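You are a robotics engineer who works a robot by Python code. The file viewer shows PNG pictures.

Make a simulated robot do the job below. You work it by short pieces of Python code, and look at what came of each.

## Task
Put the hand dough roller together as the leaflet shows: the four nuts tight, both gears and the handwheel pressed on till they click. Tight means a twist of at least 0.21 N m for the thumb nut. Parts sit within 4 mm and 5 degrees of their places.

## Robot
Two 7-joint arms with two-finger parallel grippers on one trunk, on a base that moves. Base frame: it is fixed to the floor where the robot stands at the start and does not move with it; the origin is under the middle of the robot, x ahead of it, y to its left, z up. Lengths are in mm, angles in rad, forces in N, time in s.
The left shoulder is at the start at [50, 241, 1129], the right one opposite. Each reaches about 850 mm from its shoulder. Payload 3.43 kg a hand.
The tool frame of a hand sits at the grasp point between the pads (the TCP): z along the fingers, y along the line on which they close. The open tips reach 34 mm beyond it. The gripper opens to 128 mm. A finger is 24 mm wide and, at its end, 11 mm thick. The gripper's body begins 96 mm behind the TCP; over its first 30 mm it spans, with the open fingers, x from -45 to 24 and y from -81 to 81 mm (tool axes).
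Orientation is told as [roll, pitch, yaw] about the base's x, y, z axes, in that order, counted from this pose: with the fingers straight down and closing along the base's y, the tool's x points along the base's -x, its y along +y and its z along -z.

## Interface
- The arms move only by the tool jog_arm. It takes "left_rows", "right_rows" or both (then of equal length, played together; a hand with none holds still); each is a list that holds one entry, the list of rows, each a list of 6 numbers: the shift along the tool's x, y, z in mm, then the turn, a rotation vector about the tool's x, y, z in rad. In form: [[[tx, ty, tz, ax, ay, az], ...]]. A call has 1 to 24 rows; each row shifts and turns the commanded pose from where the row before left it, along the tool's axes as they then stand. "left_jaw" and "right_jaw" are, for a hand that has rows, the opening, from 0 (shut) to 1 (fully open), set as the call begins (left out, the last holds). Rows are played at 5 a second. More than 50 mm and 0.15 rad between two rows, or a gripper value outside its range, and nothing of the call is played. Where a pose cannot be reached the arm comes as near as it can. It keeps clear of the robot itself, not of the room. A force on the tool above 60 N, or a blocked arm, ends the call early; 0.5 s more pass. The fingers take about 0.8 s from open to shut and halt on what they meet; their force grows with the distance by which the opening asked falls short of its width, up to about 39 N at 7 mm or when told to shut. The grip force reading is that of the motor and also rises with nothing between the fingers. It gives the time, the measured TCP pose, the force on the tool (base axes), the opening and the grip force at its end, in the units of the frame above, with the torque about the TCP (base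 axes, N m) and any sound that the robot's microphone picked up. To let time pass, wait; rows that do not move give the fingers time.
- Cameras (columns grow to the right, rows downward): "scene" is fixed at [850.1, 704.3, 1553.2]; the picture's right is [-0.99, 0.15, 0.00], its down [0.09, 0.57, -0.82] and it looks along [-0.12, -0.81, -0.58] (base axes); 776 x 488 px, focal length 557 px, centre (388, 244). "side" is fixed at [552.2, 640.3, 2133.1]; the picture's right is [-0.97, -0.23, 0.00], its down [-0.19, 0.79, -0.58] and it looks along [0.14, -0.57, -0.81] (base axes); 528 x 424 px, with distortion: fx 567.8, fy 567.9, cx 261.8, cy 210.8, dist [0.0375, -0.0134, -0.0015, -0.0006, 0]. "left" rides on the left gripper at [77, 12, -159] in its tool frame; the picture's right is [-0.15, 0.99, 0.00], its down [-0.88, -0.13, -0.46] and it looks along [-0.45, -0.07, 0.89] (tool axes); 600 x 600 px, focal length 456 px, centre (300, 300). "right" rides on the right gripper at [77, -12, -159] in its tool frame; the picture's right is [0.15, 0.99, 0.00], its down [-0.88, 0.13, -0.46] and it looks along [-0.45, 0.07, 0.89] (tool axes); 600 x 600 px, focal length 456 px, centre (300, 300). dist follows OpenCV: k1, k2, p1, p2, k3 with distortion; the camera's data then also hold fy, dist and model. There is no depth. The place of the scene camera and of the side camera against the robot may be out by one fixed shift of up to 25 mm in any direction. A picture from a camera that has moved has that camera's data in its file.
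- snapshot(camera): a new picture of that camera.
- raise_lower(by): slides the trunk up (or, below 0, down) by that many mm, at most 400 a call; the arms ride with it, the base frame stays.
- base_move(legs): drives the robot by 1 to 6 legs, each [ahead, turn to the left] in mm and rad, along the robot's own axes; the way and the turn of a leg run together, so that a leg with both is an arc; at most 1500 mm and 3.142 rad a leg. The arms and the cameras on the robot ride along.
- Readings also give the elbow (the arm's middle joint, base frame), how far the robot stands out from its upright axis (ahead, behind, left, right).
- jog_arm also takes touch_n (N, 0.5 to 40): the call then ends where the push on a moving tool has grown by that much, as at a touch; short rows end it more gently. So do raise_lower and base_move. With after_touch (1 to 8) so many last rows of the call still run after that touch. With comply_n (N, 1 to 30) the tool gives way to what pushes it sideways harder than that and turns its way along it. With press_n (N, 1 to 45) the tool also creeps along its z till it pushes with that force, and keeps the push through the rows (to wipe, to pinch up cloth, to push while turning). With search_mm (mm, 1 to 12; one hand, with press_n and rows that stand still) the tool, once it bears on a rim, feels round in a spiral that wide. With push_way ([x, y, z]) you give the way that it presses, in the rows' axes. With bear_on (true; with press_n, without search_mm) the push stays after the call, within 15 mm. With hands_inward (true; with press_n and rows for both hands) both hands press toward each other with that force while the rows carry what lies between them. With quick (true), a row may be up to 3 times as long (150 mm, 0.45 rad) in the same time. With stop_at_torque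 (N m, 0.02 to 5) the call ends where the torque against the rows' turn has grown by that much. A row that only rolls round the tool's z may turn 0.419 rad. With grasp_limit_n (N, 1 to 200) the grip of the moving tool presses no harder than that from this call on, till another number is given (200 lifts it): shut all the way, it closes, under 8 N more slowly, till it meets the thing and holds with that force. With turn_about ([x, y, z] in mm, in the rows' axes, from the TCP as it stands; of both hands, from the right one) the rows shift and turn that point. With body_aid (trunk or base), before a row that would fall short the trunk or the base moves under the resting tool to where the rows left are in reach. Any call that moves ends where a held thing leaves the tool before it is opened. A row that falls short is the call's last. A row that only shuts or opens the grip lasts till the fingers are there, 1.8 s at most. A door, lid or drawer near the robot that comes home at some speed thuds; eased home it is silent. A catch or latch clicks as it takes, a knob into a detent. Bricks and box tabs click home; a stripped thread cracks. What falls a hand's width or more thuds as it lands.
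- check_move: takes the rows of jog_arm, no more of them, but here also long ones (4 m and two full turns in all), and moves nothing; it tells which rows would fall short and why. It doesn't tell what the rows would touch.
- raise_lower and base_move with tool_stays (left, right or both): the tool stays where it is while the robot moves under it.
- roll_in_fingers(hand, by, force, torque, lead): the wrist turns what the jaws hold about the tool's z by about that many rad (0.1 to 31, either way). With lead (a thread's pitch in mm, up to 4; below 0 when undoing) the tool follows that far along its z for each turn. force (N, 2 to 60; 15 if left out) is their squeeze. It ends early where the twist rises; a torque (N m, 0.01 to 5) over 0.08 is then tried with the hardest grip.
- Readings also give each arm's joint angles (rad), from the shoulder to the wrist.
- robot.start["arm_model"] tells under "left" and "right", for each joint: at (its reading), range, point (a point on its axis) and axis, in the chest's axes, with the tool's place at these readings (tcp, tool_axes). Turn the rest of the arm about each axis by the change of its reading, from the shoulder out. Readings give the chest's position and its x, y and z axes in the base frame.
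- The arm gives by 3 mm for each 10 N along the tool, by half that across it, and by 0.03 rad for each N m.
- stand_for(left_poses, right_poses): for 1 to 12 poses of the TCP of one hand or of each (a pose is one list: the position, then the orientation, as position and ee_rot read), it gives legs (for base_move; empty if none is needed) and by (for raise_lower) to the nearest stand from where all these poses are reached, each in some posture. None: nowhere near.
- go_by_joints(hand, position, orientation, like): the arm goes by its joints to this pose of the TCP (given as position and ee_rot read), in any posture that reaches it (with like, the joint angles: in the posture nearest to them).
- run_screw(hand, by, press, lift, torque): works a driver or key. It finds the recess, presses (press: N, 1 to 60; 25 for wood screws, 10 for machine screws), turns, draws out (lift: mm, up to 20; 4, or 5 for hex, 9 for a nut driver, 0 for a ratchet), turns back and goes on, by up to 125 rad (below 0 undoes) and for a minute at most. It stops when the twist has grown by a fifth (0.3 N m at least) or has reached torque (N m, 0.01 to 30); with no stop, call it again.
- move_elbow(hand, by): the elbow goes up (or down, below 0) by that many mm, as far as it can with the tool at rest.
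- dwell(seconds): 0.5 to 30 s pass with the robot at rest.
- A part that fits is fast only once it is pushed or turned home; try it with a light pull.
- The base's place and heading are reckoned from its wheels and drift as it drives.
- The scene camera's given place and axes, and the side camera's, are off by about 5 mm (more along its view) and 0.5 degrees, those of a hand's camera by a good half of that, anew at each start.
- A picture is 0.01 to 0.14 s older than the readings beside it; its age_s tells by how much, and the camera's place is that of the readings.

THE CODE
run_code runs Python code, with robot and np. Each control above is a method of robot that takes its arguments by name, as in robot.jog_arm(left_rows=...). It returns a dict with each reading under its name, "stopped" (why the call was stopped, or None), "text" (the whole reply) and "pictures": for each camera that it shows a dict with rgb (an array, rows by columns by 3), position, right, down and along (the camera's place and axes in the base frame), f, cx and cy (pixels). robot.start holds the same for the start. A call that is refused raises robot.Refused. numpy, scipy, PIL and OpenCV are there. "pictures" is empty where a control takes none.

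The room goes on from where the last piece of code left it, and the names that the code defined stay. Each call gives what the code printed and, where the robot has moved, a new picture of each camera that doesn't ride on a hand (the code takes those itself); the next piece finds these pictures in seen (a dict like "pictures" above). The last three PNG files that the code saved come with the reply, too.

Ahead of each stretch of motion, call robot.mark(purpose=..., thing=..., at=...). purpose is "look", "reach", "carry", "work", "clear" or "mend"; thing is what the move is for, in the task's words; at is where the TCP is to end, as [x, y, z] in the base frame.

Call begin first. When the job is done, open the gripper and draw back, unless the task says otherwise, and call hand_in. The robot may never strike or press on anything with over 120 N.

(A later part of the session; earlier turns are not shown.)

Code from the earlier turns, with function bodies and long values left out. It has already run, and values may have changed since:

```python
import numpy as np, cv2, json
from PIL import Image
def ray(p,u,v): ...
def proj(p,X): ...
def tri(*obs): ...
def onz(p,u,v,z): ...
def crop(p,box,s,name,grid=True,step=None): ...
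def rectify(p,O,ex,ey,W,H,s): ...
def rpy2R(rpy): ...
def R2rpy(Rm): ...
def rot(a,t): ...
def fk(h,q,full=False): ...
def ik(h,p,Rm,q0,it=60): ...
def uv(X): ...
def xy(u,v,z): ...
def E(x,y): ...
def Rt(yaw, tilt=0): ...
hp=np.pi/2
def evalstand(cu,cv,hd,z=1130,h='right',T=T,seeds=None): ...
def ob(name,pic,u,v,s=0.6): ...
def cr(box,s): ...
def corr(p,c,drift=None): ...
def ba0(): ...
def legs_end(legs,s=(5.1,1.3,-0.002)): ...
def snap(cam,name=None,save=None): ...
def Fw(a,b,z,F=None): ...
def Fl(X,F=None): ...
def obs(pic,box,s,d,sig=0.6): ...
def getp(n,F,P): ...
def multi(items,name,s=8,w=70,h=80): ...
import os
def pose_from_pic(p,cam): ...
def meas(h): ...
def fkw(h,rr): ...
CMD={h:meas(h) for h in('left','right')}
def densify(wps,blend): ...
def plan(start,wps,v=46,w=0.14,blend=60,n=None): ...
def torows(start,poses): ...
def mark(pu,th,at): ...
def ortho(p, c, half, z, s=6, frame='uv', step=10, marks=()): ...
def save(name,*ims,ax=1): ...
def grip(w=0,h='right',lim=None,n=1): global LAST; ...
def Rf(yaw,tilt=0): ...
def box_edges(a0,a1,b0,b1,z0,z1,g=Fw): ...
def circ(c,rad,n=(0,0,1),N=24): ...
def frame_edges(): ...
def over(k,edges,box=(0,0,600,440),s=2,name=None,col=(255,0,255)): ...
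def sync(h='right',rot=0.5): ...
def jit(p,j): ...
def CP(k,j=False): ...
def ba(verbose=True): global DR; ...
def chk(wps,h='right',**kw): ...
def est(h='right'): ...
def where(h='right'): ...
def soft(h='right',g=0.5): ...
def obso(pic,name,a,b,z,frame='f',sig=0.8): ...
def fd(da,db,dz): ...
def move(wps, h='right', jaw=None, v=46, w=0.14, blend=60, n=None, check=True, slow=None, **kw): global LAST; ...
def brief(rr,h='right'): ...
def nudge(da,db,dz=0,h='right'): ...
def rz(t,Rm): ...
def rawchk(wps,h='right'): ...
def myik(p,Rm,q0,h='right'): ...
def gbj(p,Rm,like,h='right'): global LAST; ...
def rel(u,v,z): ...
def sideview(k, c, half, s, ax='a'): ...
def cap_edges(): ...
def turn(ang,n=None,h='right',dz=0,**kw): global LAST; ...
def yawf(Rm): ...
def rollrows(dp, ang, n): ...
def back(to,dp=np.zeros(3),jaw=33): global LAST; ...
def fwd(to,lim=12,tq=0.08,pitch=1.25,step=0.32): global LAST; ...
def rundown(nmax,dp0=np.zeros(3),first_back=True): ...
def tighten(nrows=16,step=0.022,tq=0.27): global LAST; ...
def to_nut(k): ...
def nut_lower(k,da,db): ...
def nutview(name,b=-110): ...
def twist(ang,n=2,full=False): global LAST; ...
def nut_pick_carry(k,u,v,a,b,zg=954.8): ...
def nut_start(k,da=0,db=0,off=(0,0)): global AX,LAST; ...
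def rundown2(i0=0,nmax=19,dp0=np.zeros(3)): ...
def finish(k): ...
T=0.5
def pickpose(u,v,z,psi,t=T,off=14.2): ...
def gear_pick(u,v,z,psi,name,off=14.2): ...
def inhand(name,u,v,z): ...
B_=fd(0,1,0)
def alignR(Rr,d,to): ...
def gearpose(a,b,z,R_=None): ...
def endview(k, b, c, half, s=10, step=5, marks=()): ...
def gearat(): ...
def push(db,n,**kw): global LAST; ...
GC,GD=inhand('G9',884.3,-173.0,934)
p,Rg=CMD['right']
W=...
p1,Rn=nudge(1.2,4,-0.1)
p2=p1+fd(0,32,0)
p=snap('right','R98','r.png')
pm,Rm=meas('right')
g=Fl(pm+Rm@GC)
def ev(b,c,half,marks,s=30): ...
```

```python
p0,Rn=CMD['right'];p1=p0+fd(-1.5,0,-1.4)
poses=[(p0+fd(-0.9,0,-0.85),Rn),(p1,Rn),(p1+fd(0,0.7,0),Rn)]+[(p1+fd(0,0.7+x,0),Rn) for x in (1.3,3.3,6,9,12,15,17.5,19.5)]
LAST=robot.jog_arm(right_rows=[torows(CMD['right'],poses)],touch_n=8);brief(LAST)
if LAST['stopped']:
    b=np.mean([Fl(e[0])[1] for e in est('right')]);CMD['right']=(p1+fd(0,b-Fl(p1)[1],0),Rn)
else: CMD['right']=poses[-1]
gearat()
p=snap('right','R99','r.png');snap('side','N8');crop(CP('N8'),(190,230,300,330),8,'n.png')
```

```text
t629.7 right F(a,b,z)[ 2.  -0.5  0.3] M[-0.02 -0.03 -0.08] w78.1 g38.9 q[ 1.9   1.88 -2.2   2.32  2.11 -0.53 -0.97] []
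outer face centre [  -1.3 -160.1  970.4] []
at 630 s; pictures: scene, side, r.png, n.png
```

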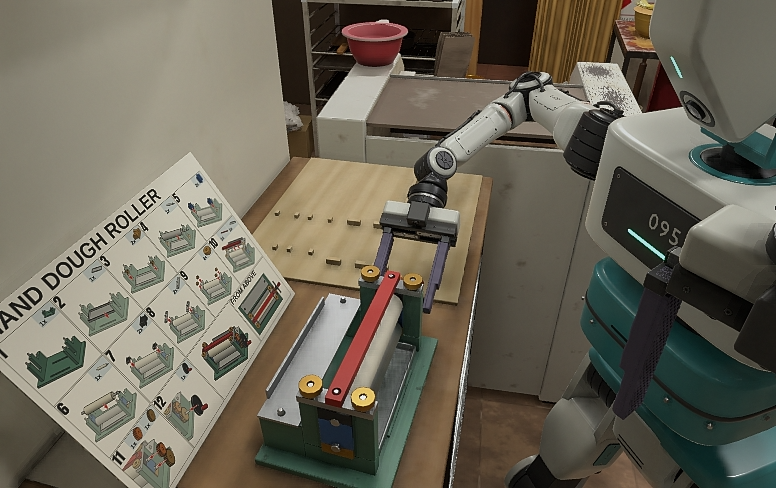

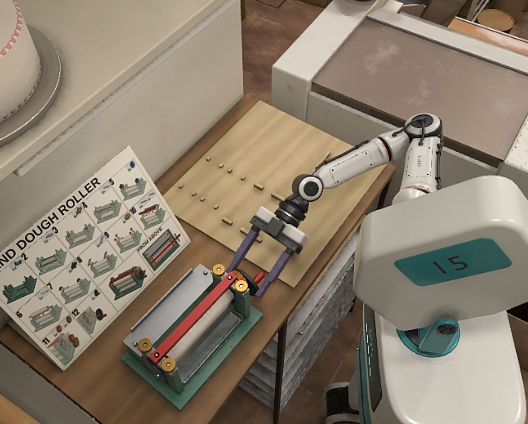

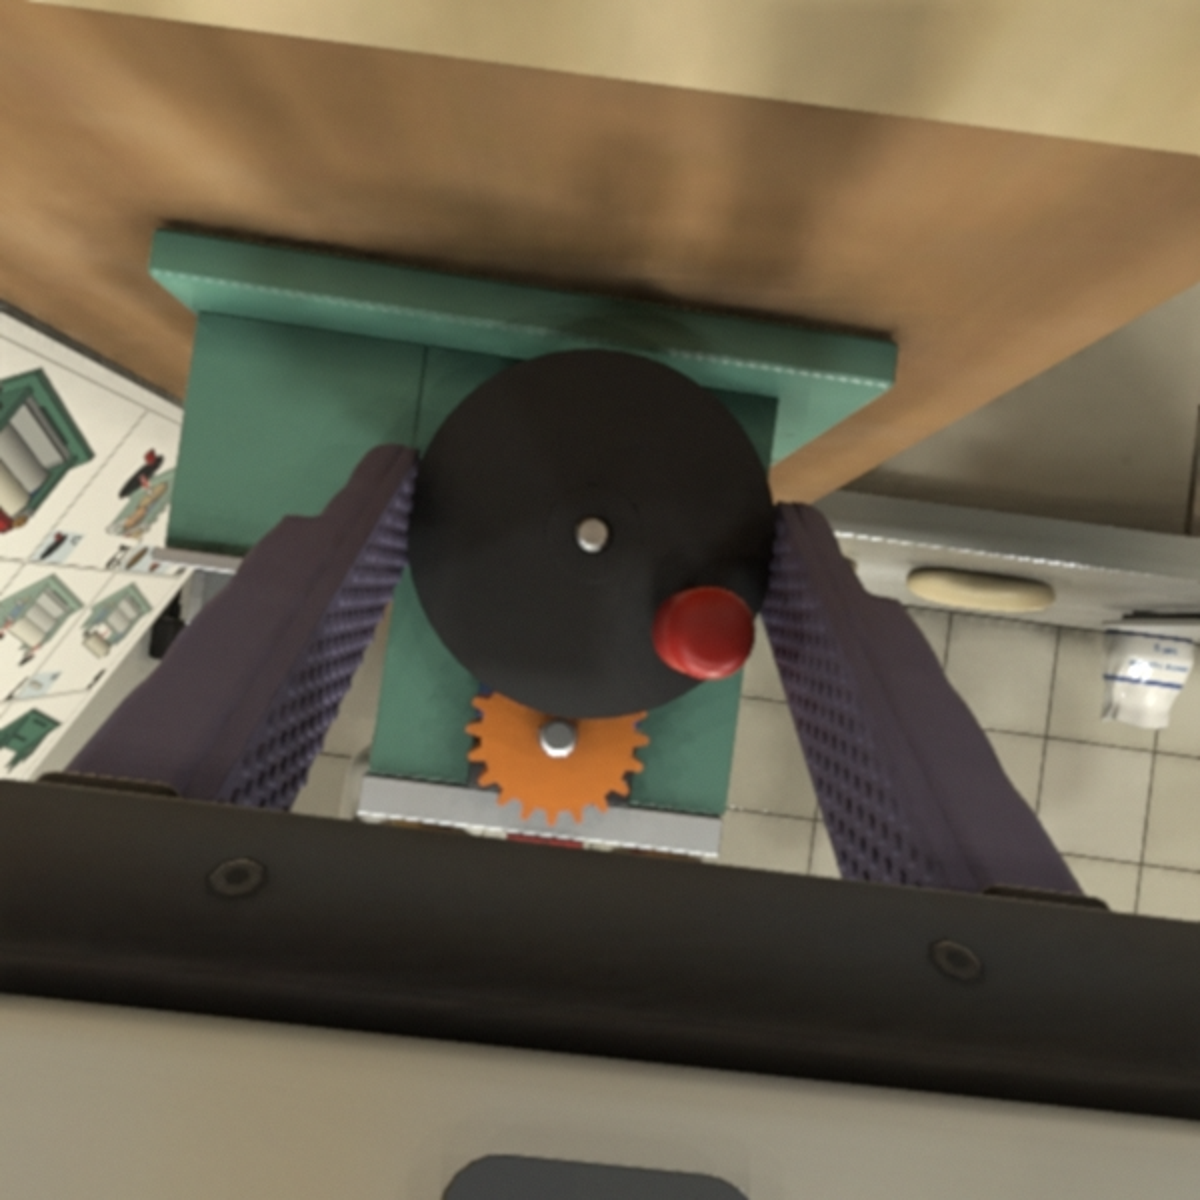

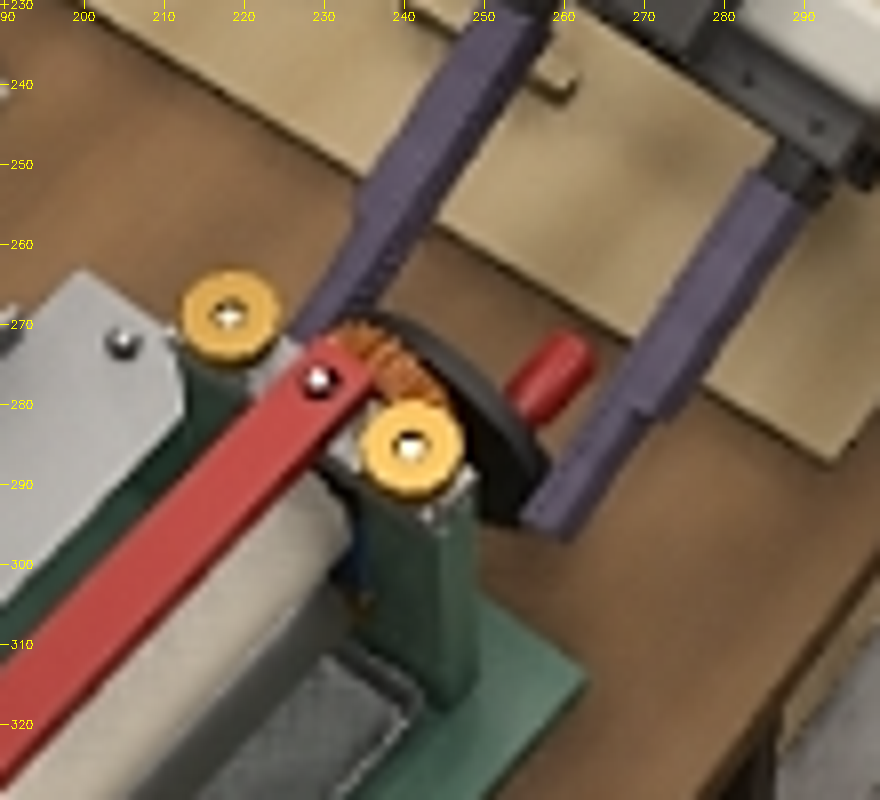

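```python
CMD['right']=CMD['right']
push(8,7,touch_n=22)
p=snap('right','R100','r.png');snap('scene','S23');snap('side','N9');crop(CP('N9'),(190,230,300,330),8,'n.png')
```

```text
t631.4 right F(a,b,z)[ -1.4 -19.1   4.2] M[-0.1  -0.01  0.05] w78.1 g38.7 q[ 1.86  1.85 -2.19  2.31  2.12 -0.5  -0.99] ['heard: snap']
outer face centre [  -0.6 -158.5  970.9] ['heard: snap']
at 631 s; pictures: scene, side, r.png, n.png
```

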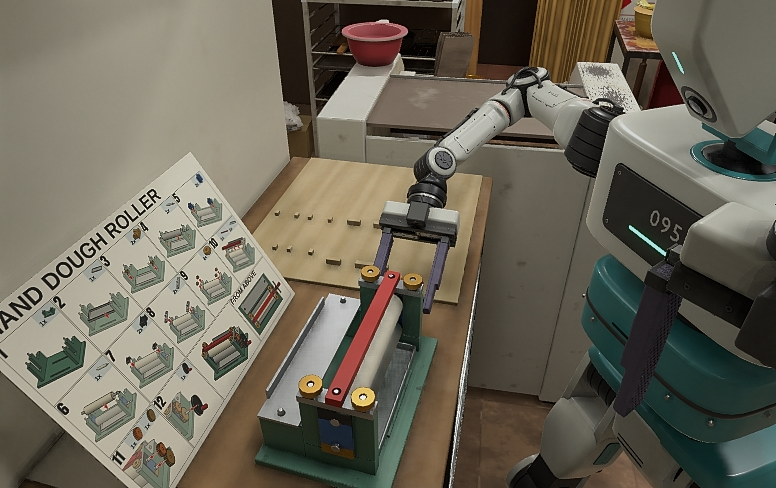

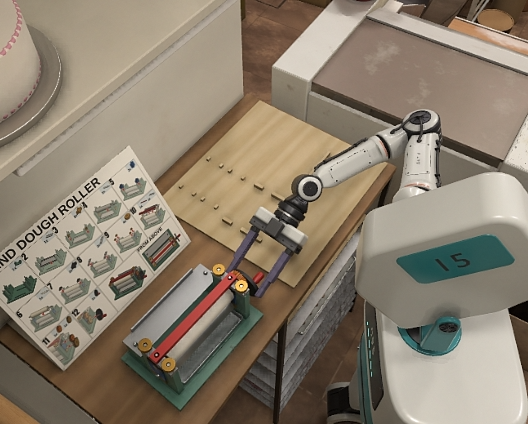

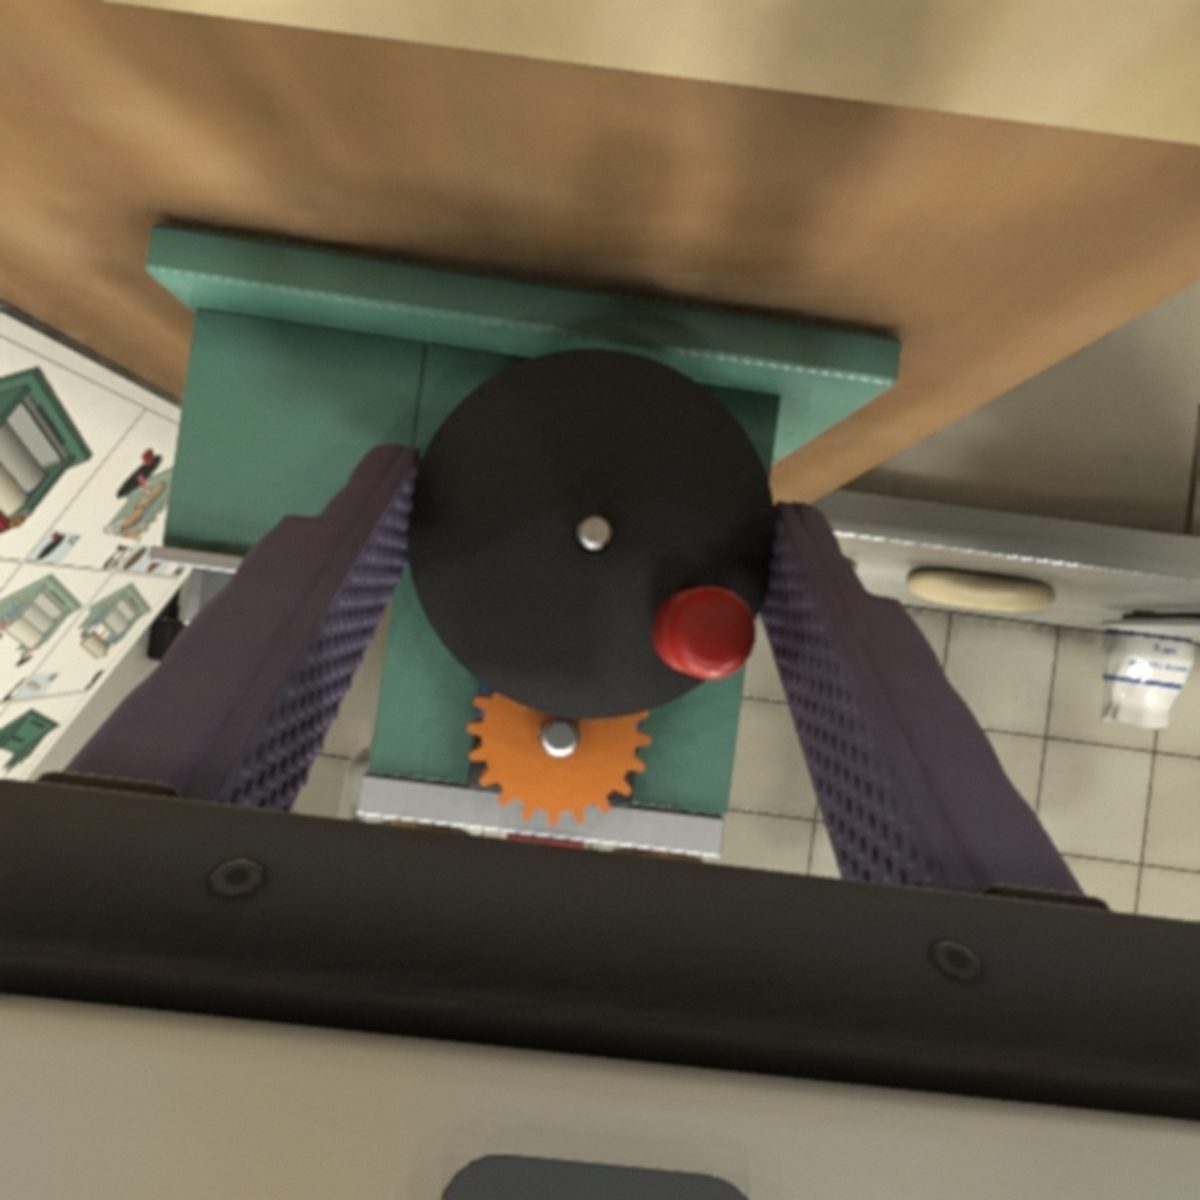

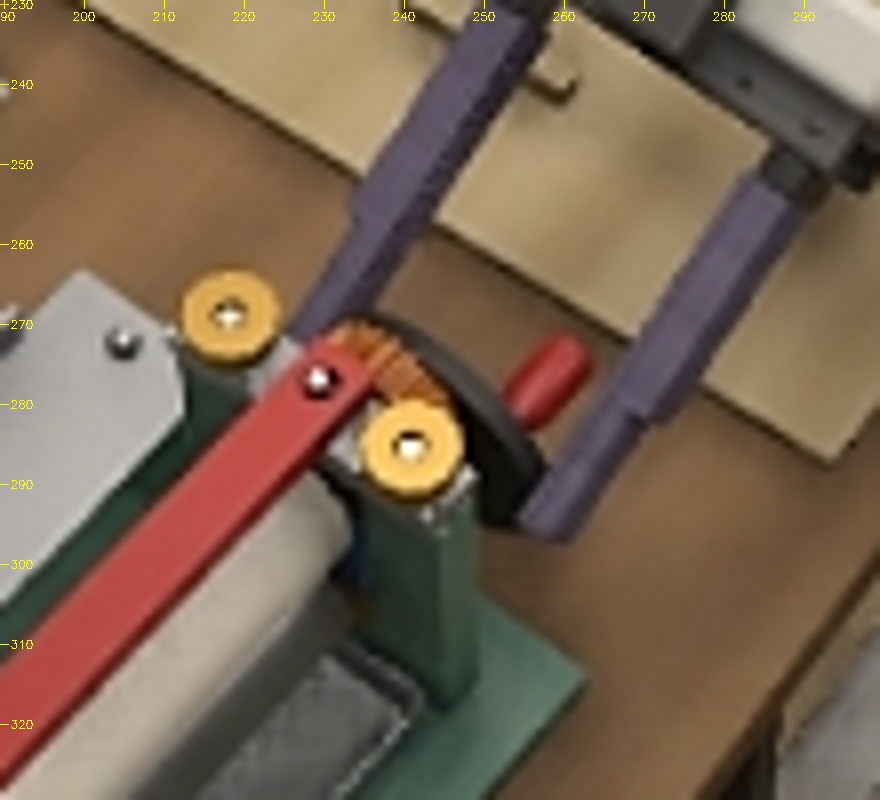

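```python
mark('work','handwheel: light pull',CMD['right'][0]+fd(0,-9.7,0))
push(-9.7,5)
p=snap('right','R101');snap('scene','S24')
ims=[]
for k in ['S16','S23','S24']:
    crop(CP(k),(310,400,365,465),10,'a.png');ims.append(np.array(Image.open('a.png').convert('RGB')));os.remove('a.png')
save('s.png',*ims,ax=1)
```

```text
t632.9 right F(a,b,z)[2.  4.3 3.2] M[-0.   -0.01 -0.11] w78.1 g38.9 q[ 1.86  1.86 -2.19  2.31  2.14 -0.51 -1.01] []
outer face centre [  -0.9 -159.   971. ] []
at 633 s; pictures: scene, side, s.png
```

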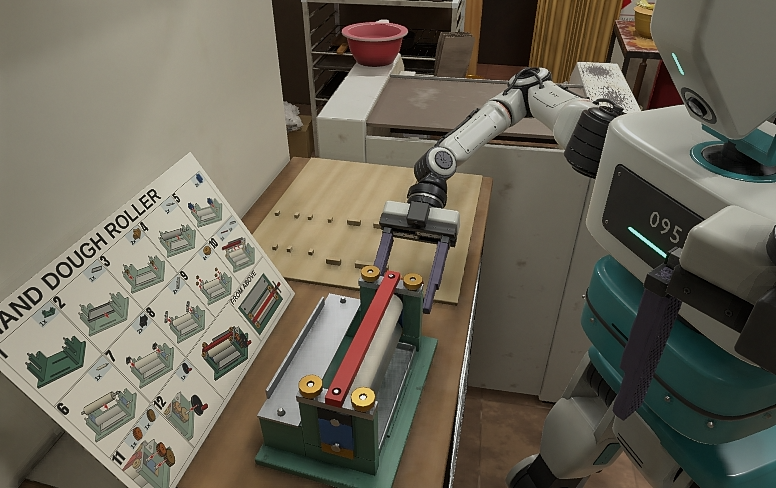

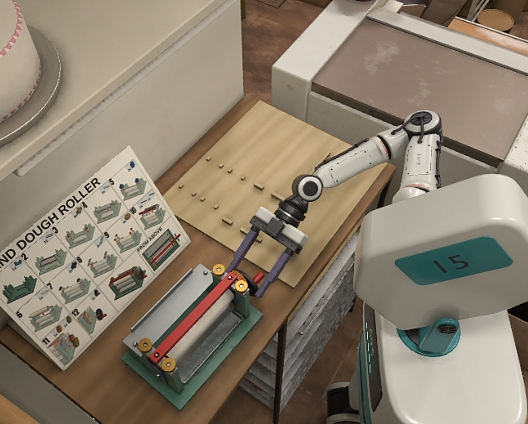

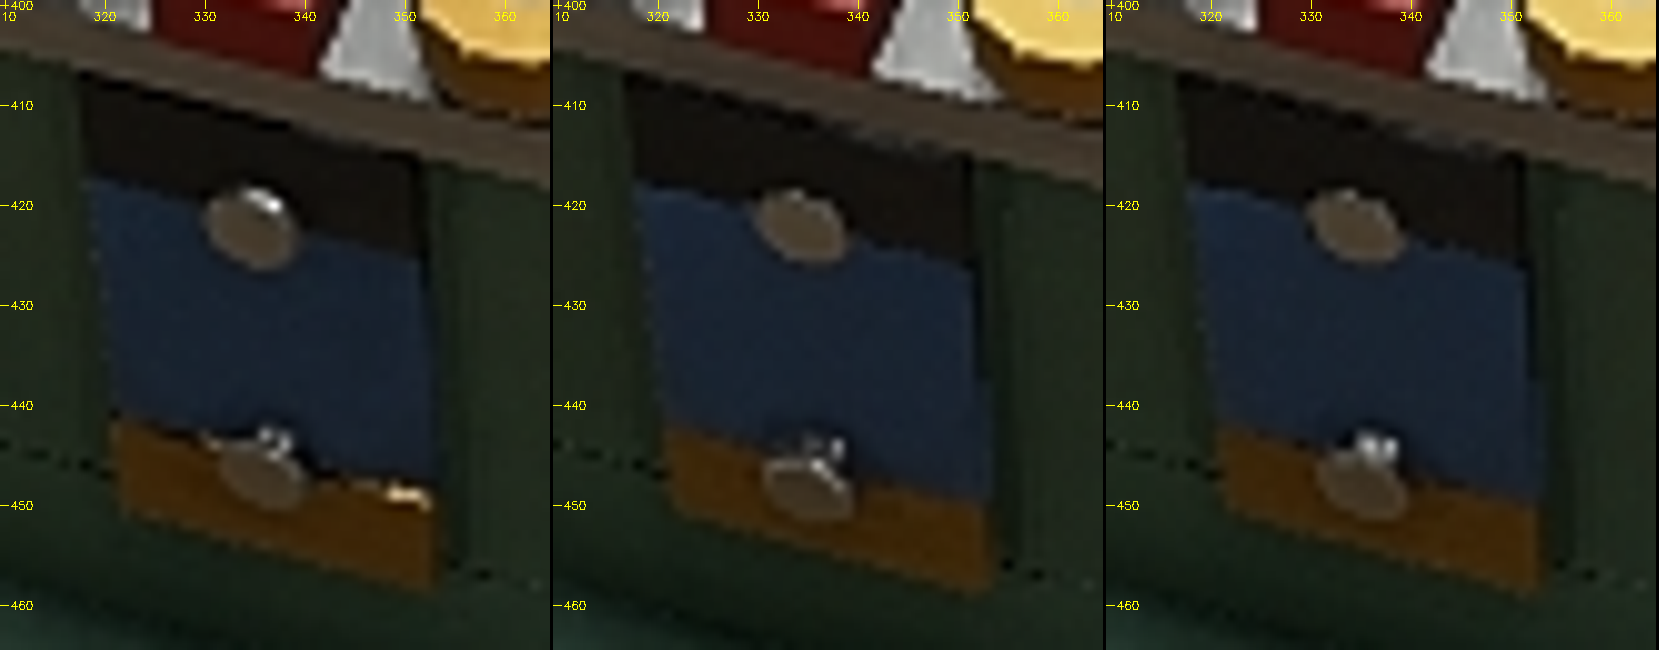

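```python
p0,Rn=CMD['right'];p1=p0+fd(0.3,-2.0,0.5)
LAST=robot.jog_arm(right_rows=[torows(CMD['right'],[((p0+p1)/2,Rn),(p1,Rn)])+[[0]*6]*2]);brief(LAST);CMD['right']=(p1,Rn);gearat()
p=snap('right','R102');snap('scene','S25')
ims=[]
for k in ['S16','S23','S25']:
    crop(CP(k),(310,400,365,465),10,'a.png');ims.append(np.array(Image.open('a.png').convert('RGB')));os.remove('a.png')
save('s.png',*ims,ax=1)
# the leaflet's views of the finished roller
crop(CP('R82'),(0,0,130,400),5,'l1.png');crop(CP('R63'),(20,230,200,410),6,'l2.png')
```

```text
t633.8 right F(a,b,z)[-0.3  4.7 -0.1] M[ 0.04 -0.01 -0.08] w78.1 g39.3 q[ 1.87  1.87 -2.18  2.31  2.15 -0.52 -1.02] []
outer face centre [  -0.6 -161.7  971.6] []
at 634 s; pictures: scene, side, s.png, l1.png, l2.png
```

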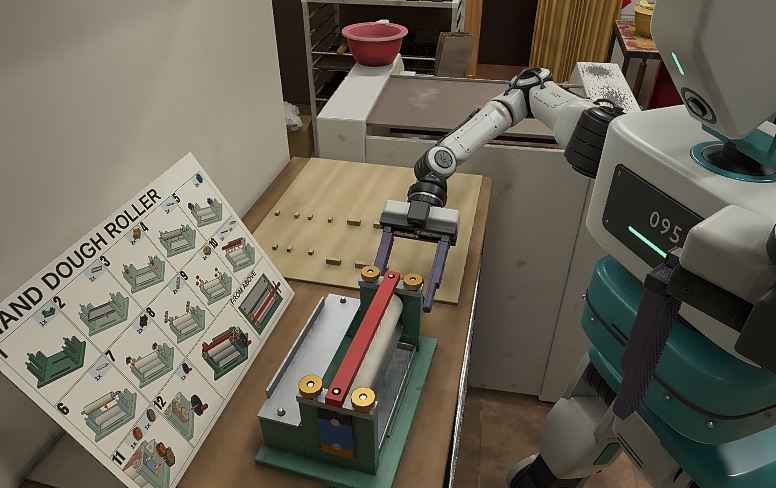

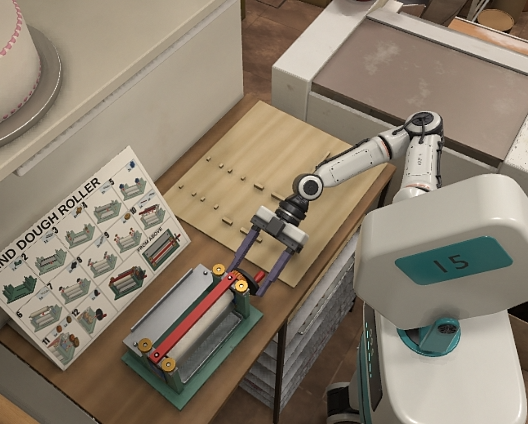

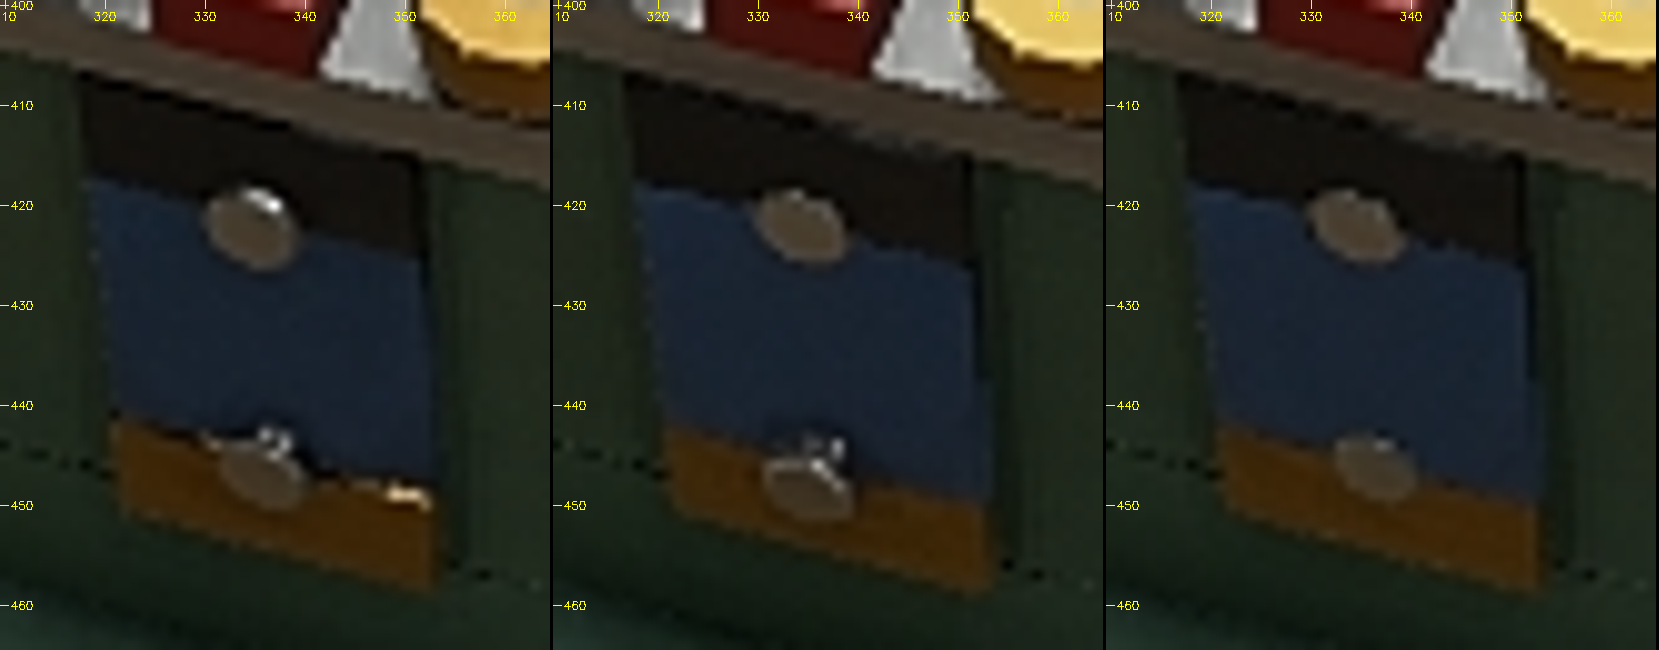

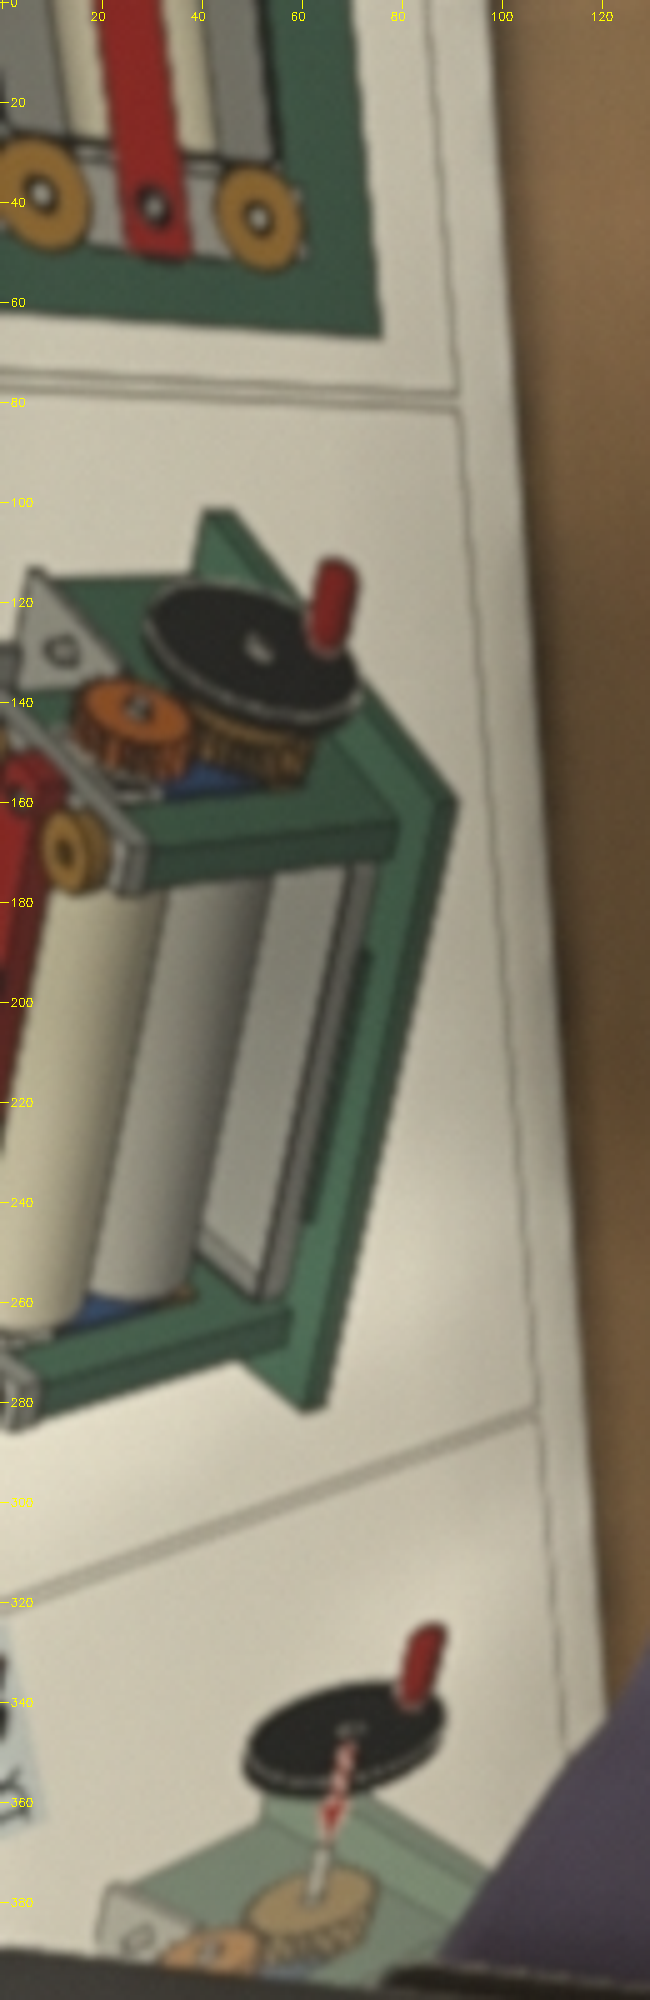

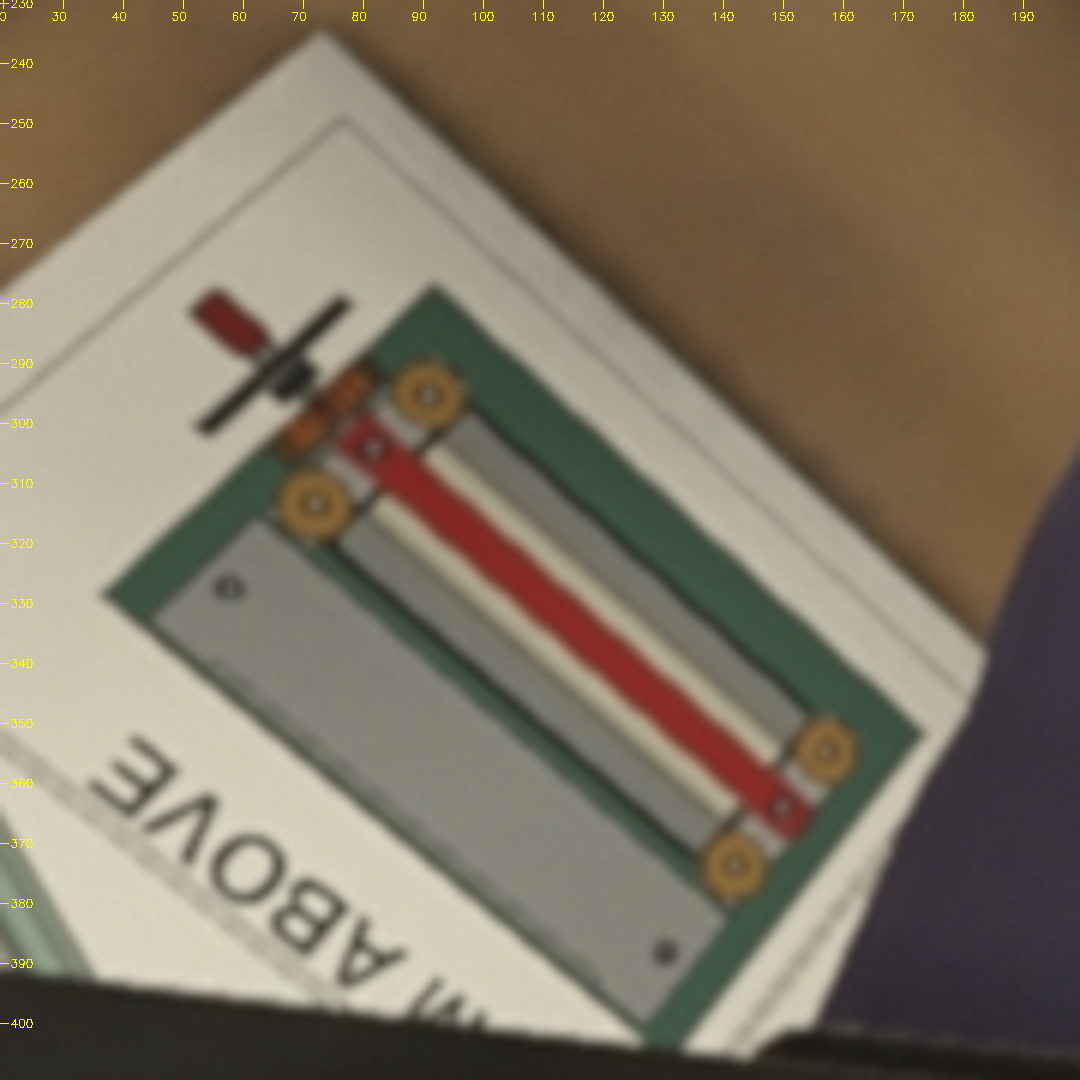

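```python
p,Rc=CMD['right']
pe=p+fd(0,-110,105)
mark('clear','handwheel',pe)
grip(100,lim=200)
move([(p+fd(0,-45,28),Rc),(pe,Rf(hp,0.72))],jaw=110,blend=25,v=35)
p=snap('right','R103','r.png');snap('scene','S26');snap('side','N10')
crop(CP('N10'),(110,240,290,410),6,'n.png');crop(CP('S26'),(240,245,460,488),5,'s.png')
```

```text
t634.6 right F(a,b,z)[ 0.6 -0.7 -0.6] M[-0.02  0.01  0.  ] w100.1 g0.0 q[ 1.87  1.88 -2.18  2.31  2.15 -0.53 -1.02] []
t636.5 right F(a,b,z)[-0.   0.8 -0.1] M[-0.    0.01  0.02] w110.3 g0.1 q[ 1.81  2.02 -1.44  2.28  2.16 -1.33 -0.64] []
   at uv[ 653.7  166.7 1088.4] frame[   1.3 -294.1 1088.4] -cmd(uv): [ 1.  -1.7  1.2][-1  3  5] [ 0.3 -2.   2.2][3 4 6] [ 0.6 -0.7  2.3][0 3 8]
at 636 s; pictures: scene, side, r.png, n.png, s.png
```

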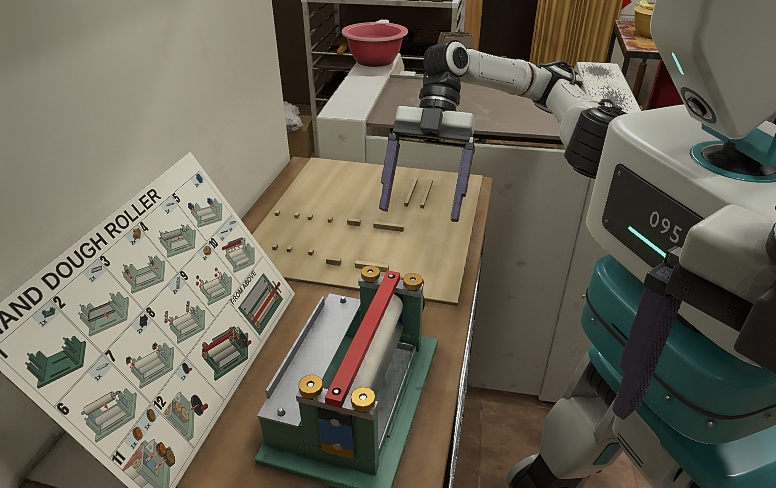

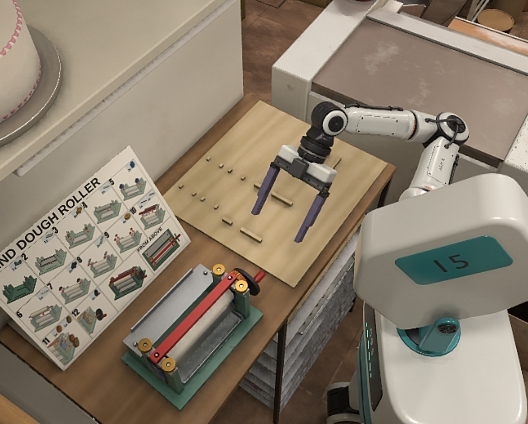

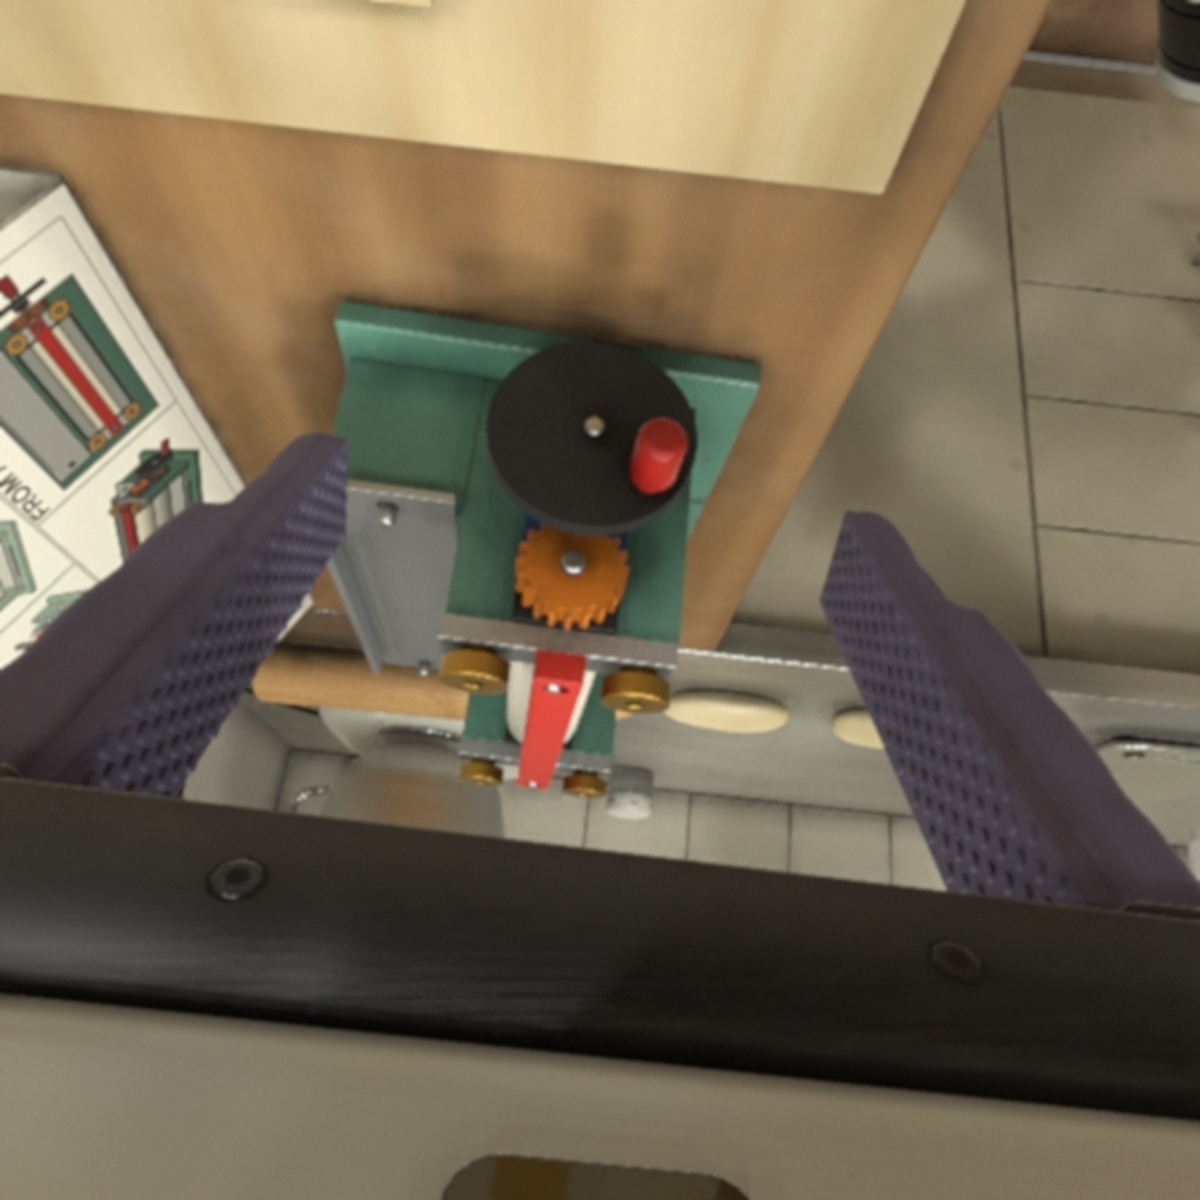

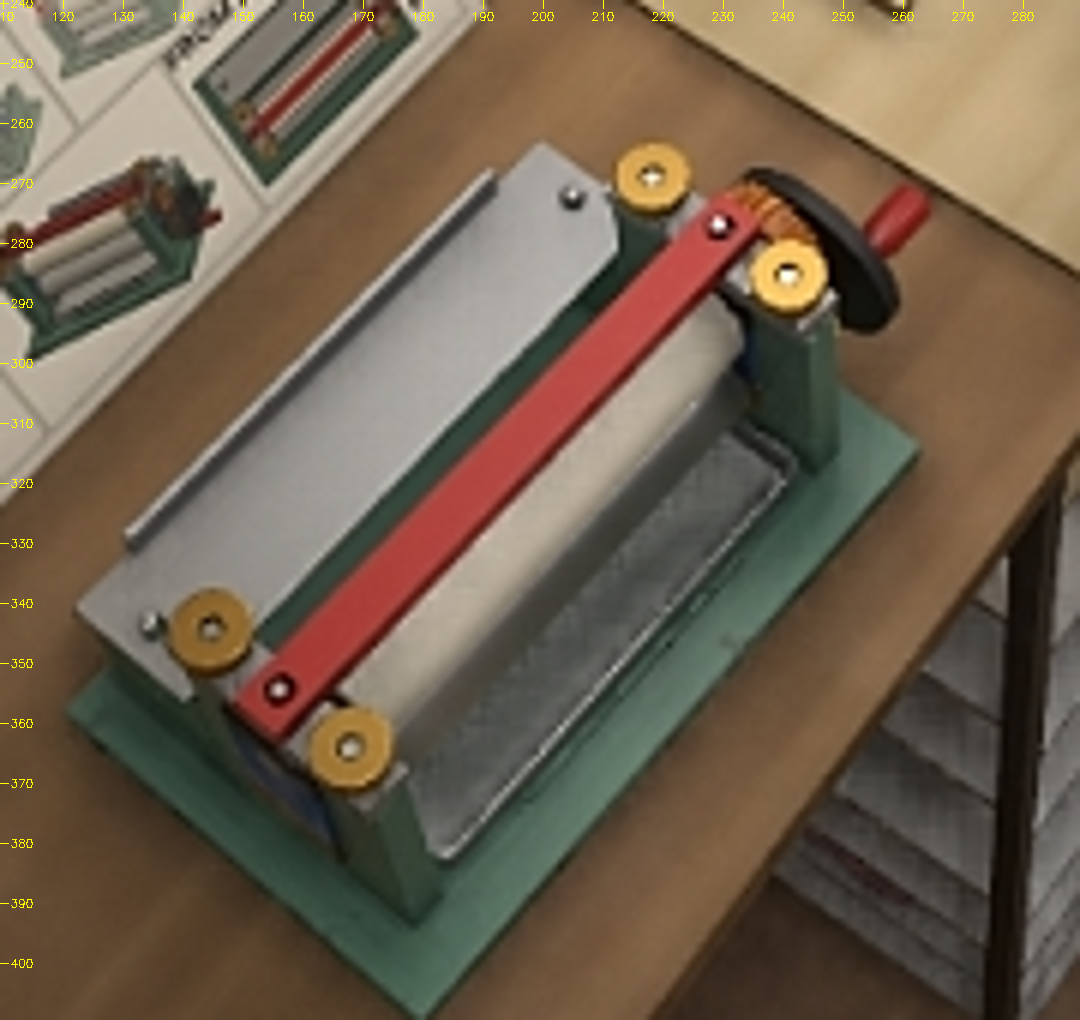

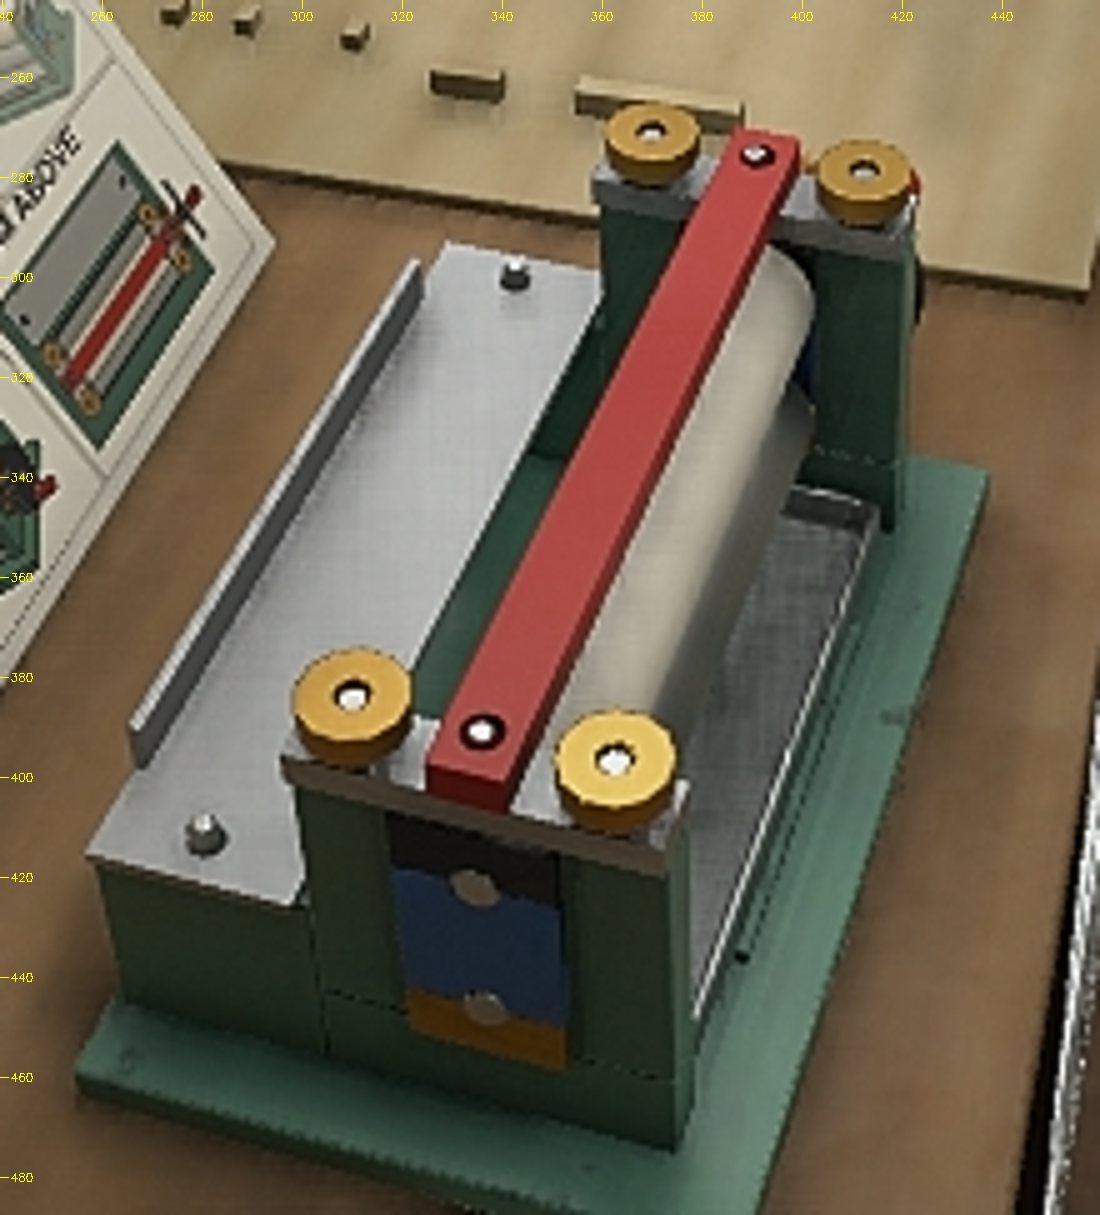

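```python
P=CP('R103')
def on_a0(px):
    o,d=ray(P,px[0]/2-.25,px[1]/2-.25);return o,d
for nm,px,z in [('wheel shaft end',(594,426),970.7),('upper shaft end',(573,562),1016.5)]:
    print(nm,Fl(onz(P,px[0]/2-.25,px[1]/2-.25,z)).round(1))
save('o.png',endview('R103',-161.5,(0,990),(50,65),s=6,step=10,marks=[(0,970.7,39.6)]),endview('R103',-138.4,(0,990),(50,65),s=6,step=10,marks=[(0,1016.5,21.5)]),ax=1)
save('t.png',ortho('R80',(0,-10),(70,115),936,4,'f'))
```

```text
wheel shaft end [  -0.6 -167.2  970.7]
upper shaft end [   0.3 -144.9 1016.5]
at 636 s; pictures: o.png, t.png
```

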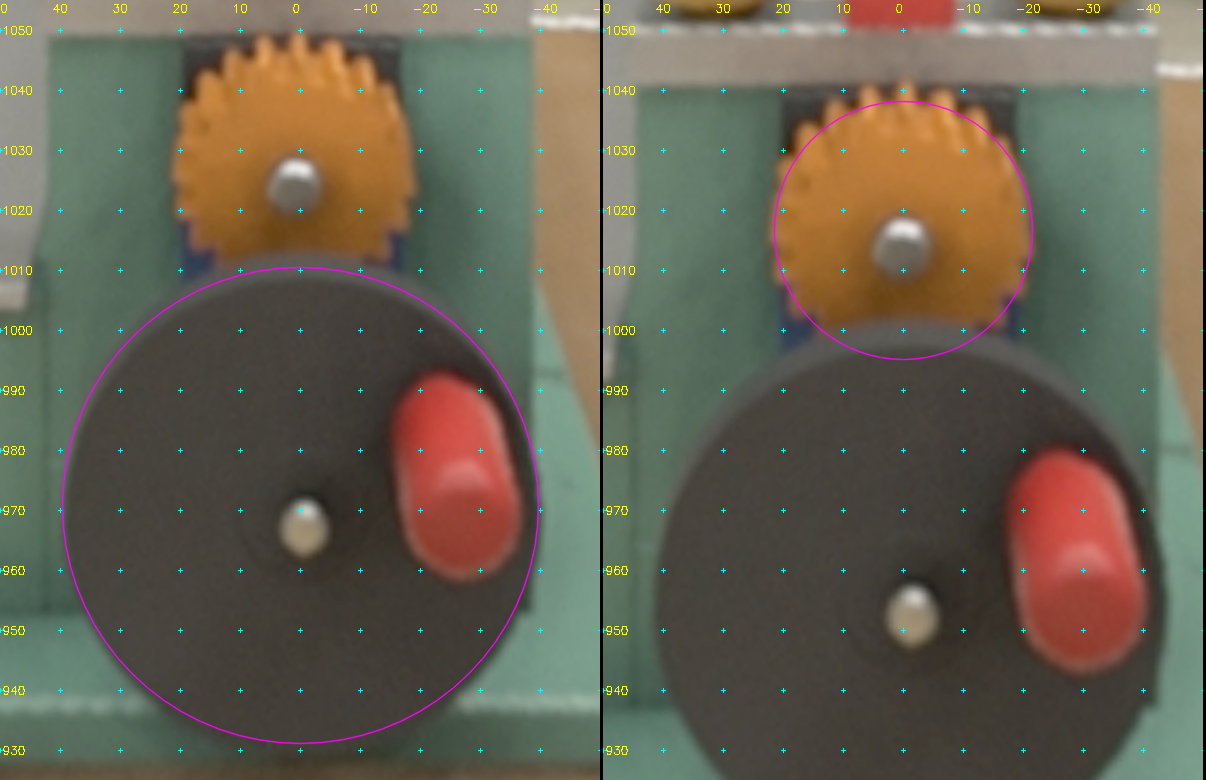

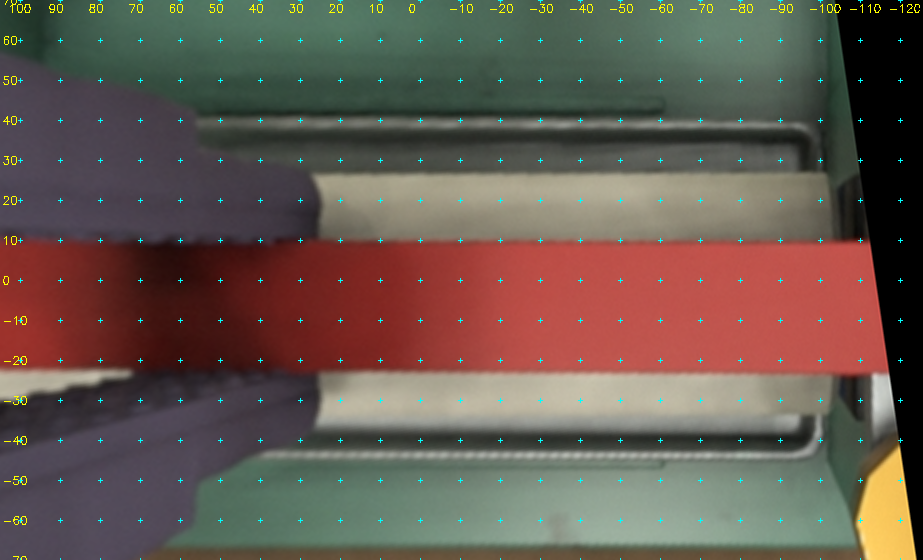

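Request:
hand_in()

```text
Handed in.
```

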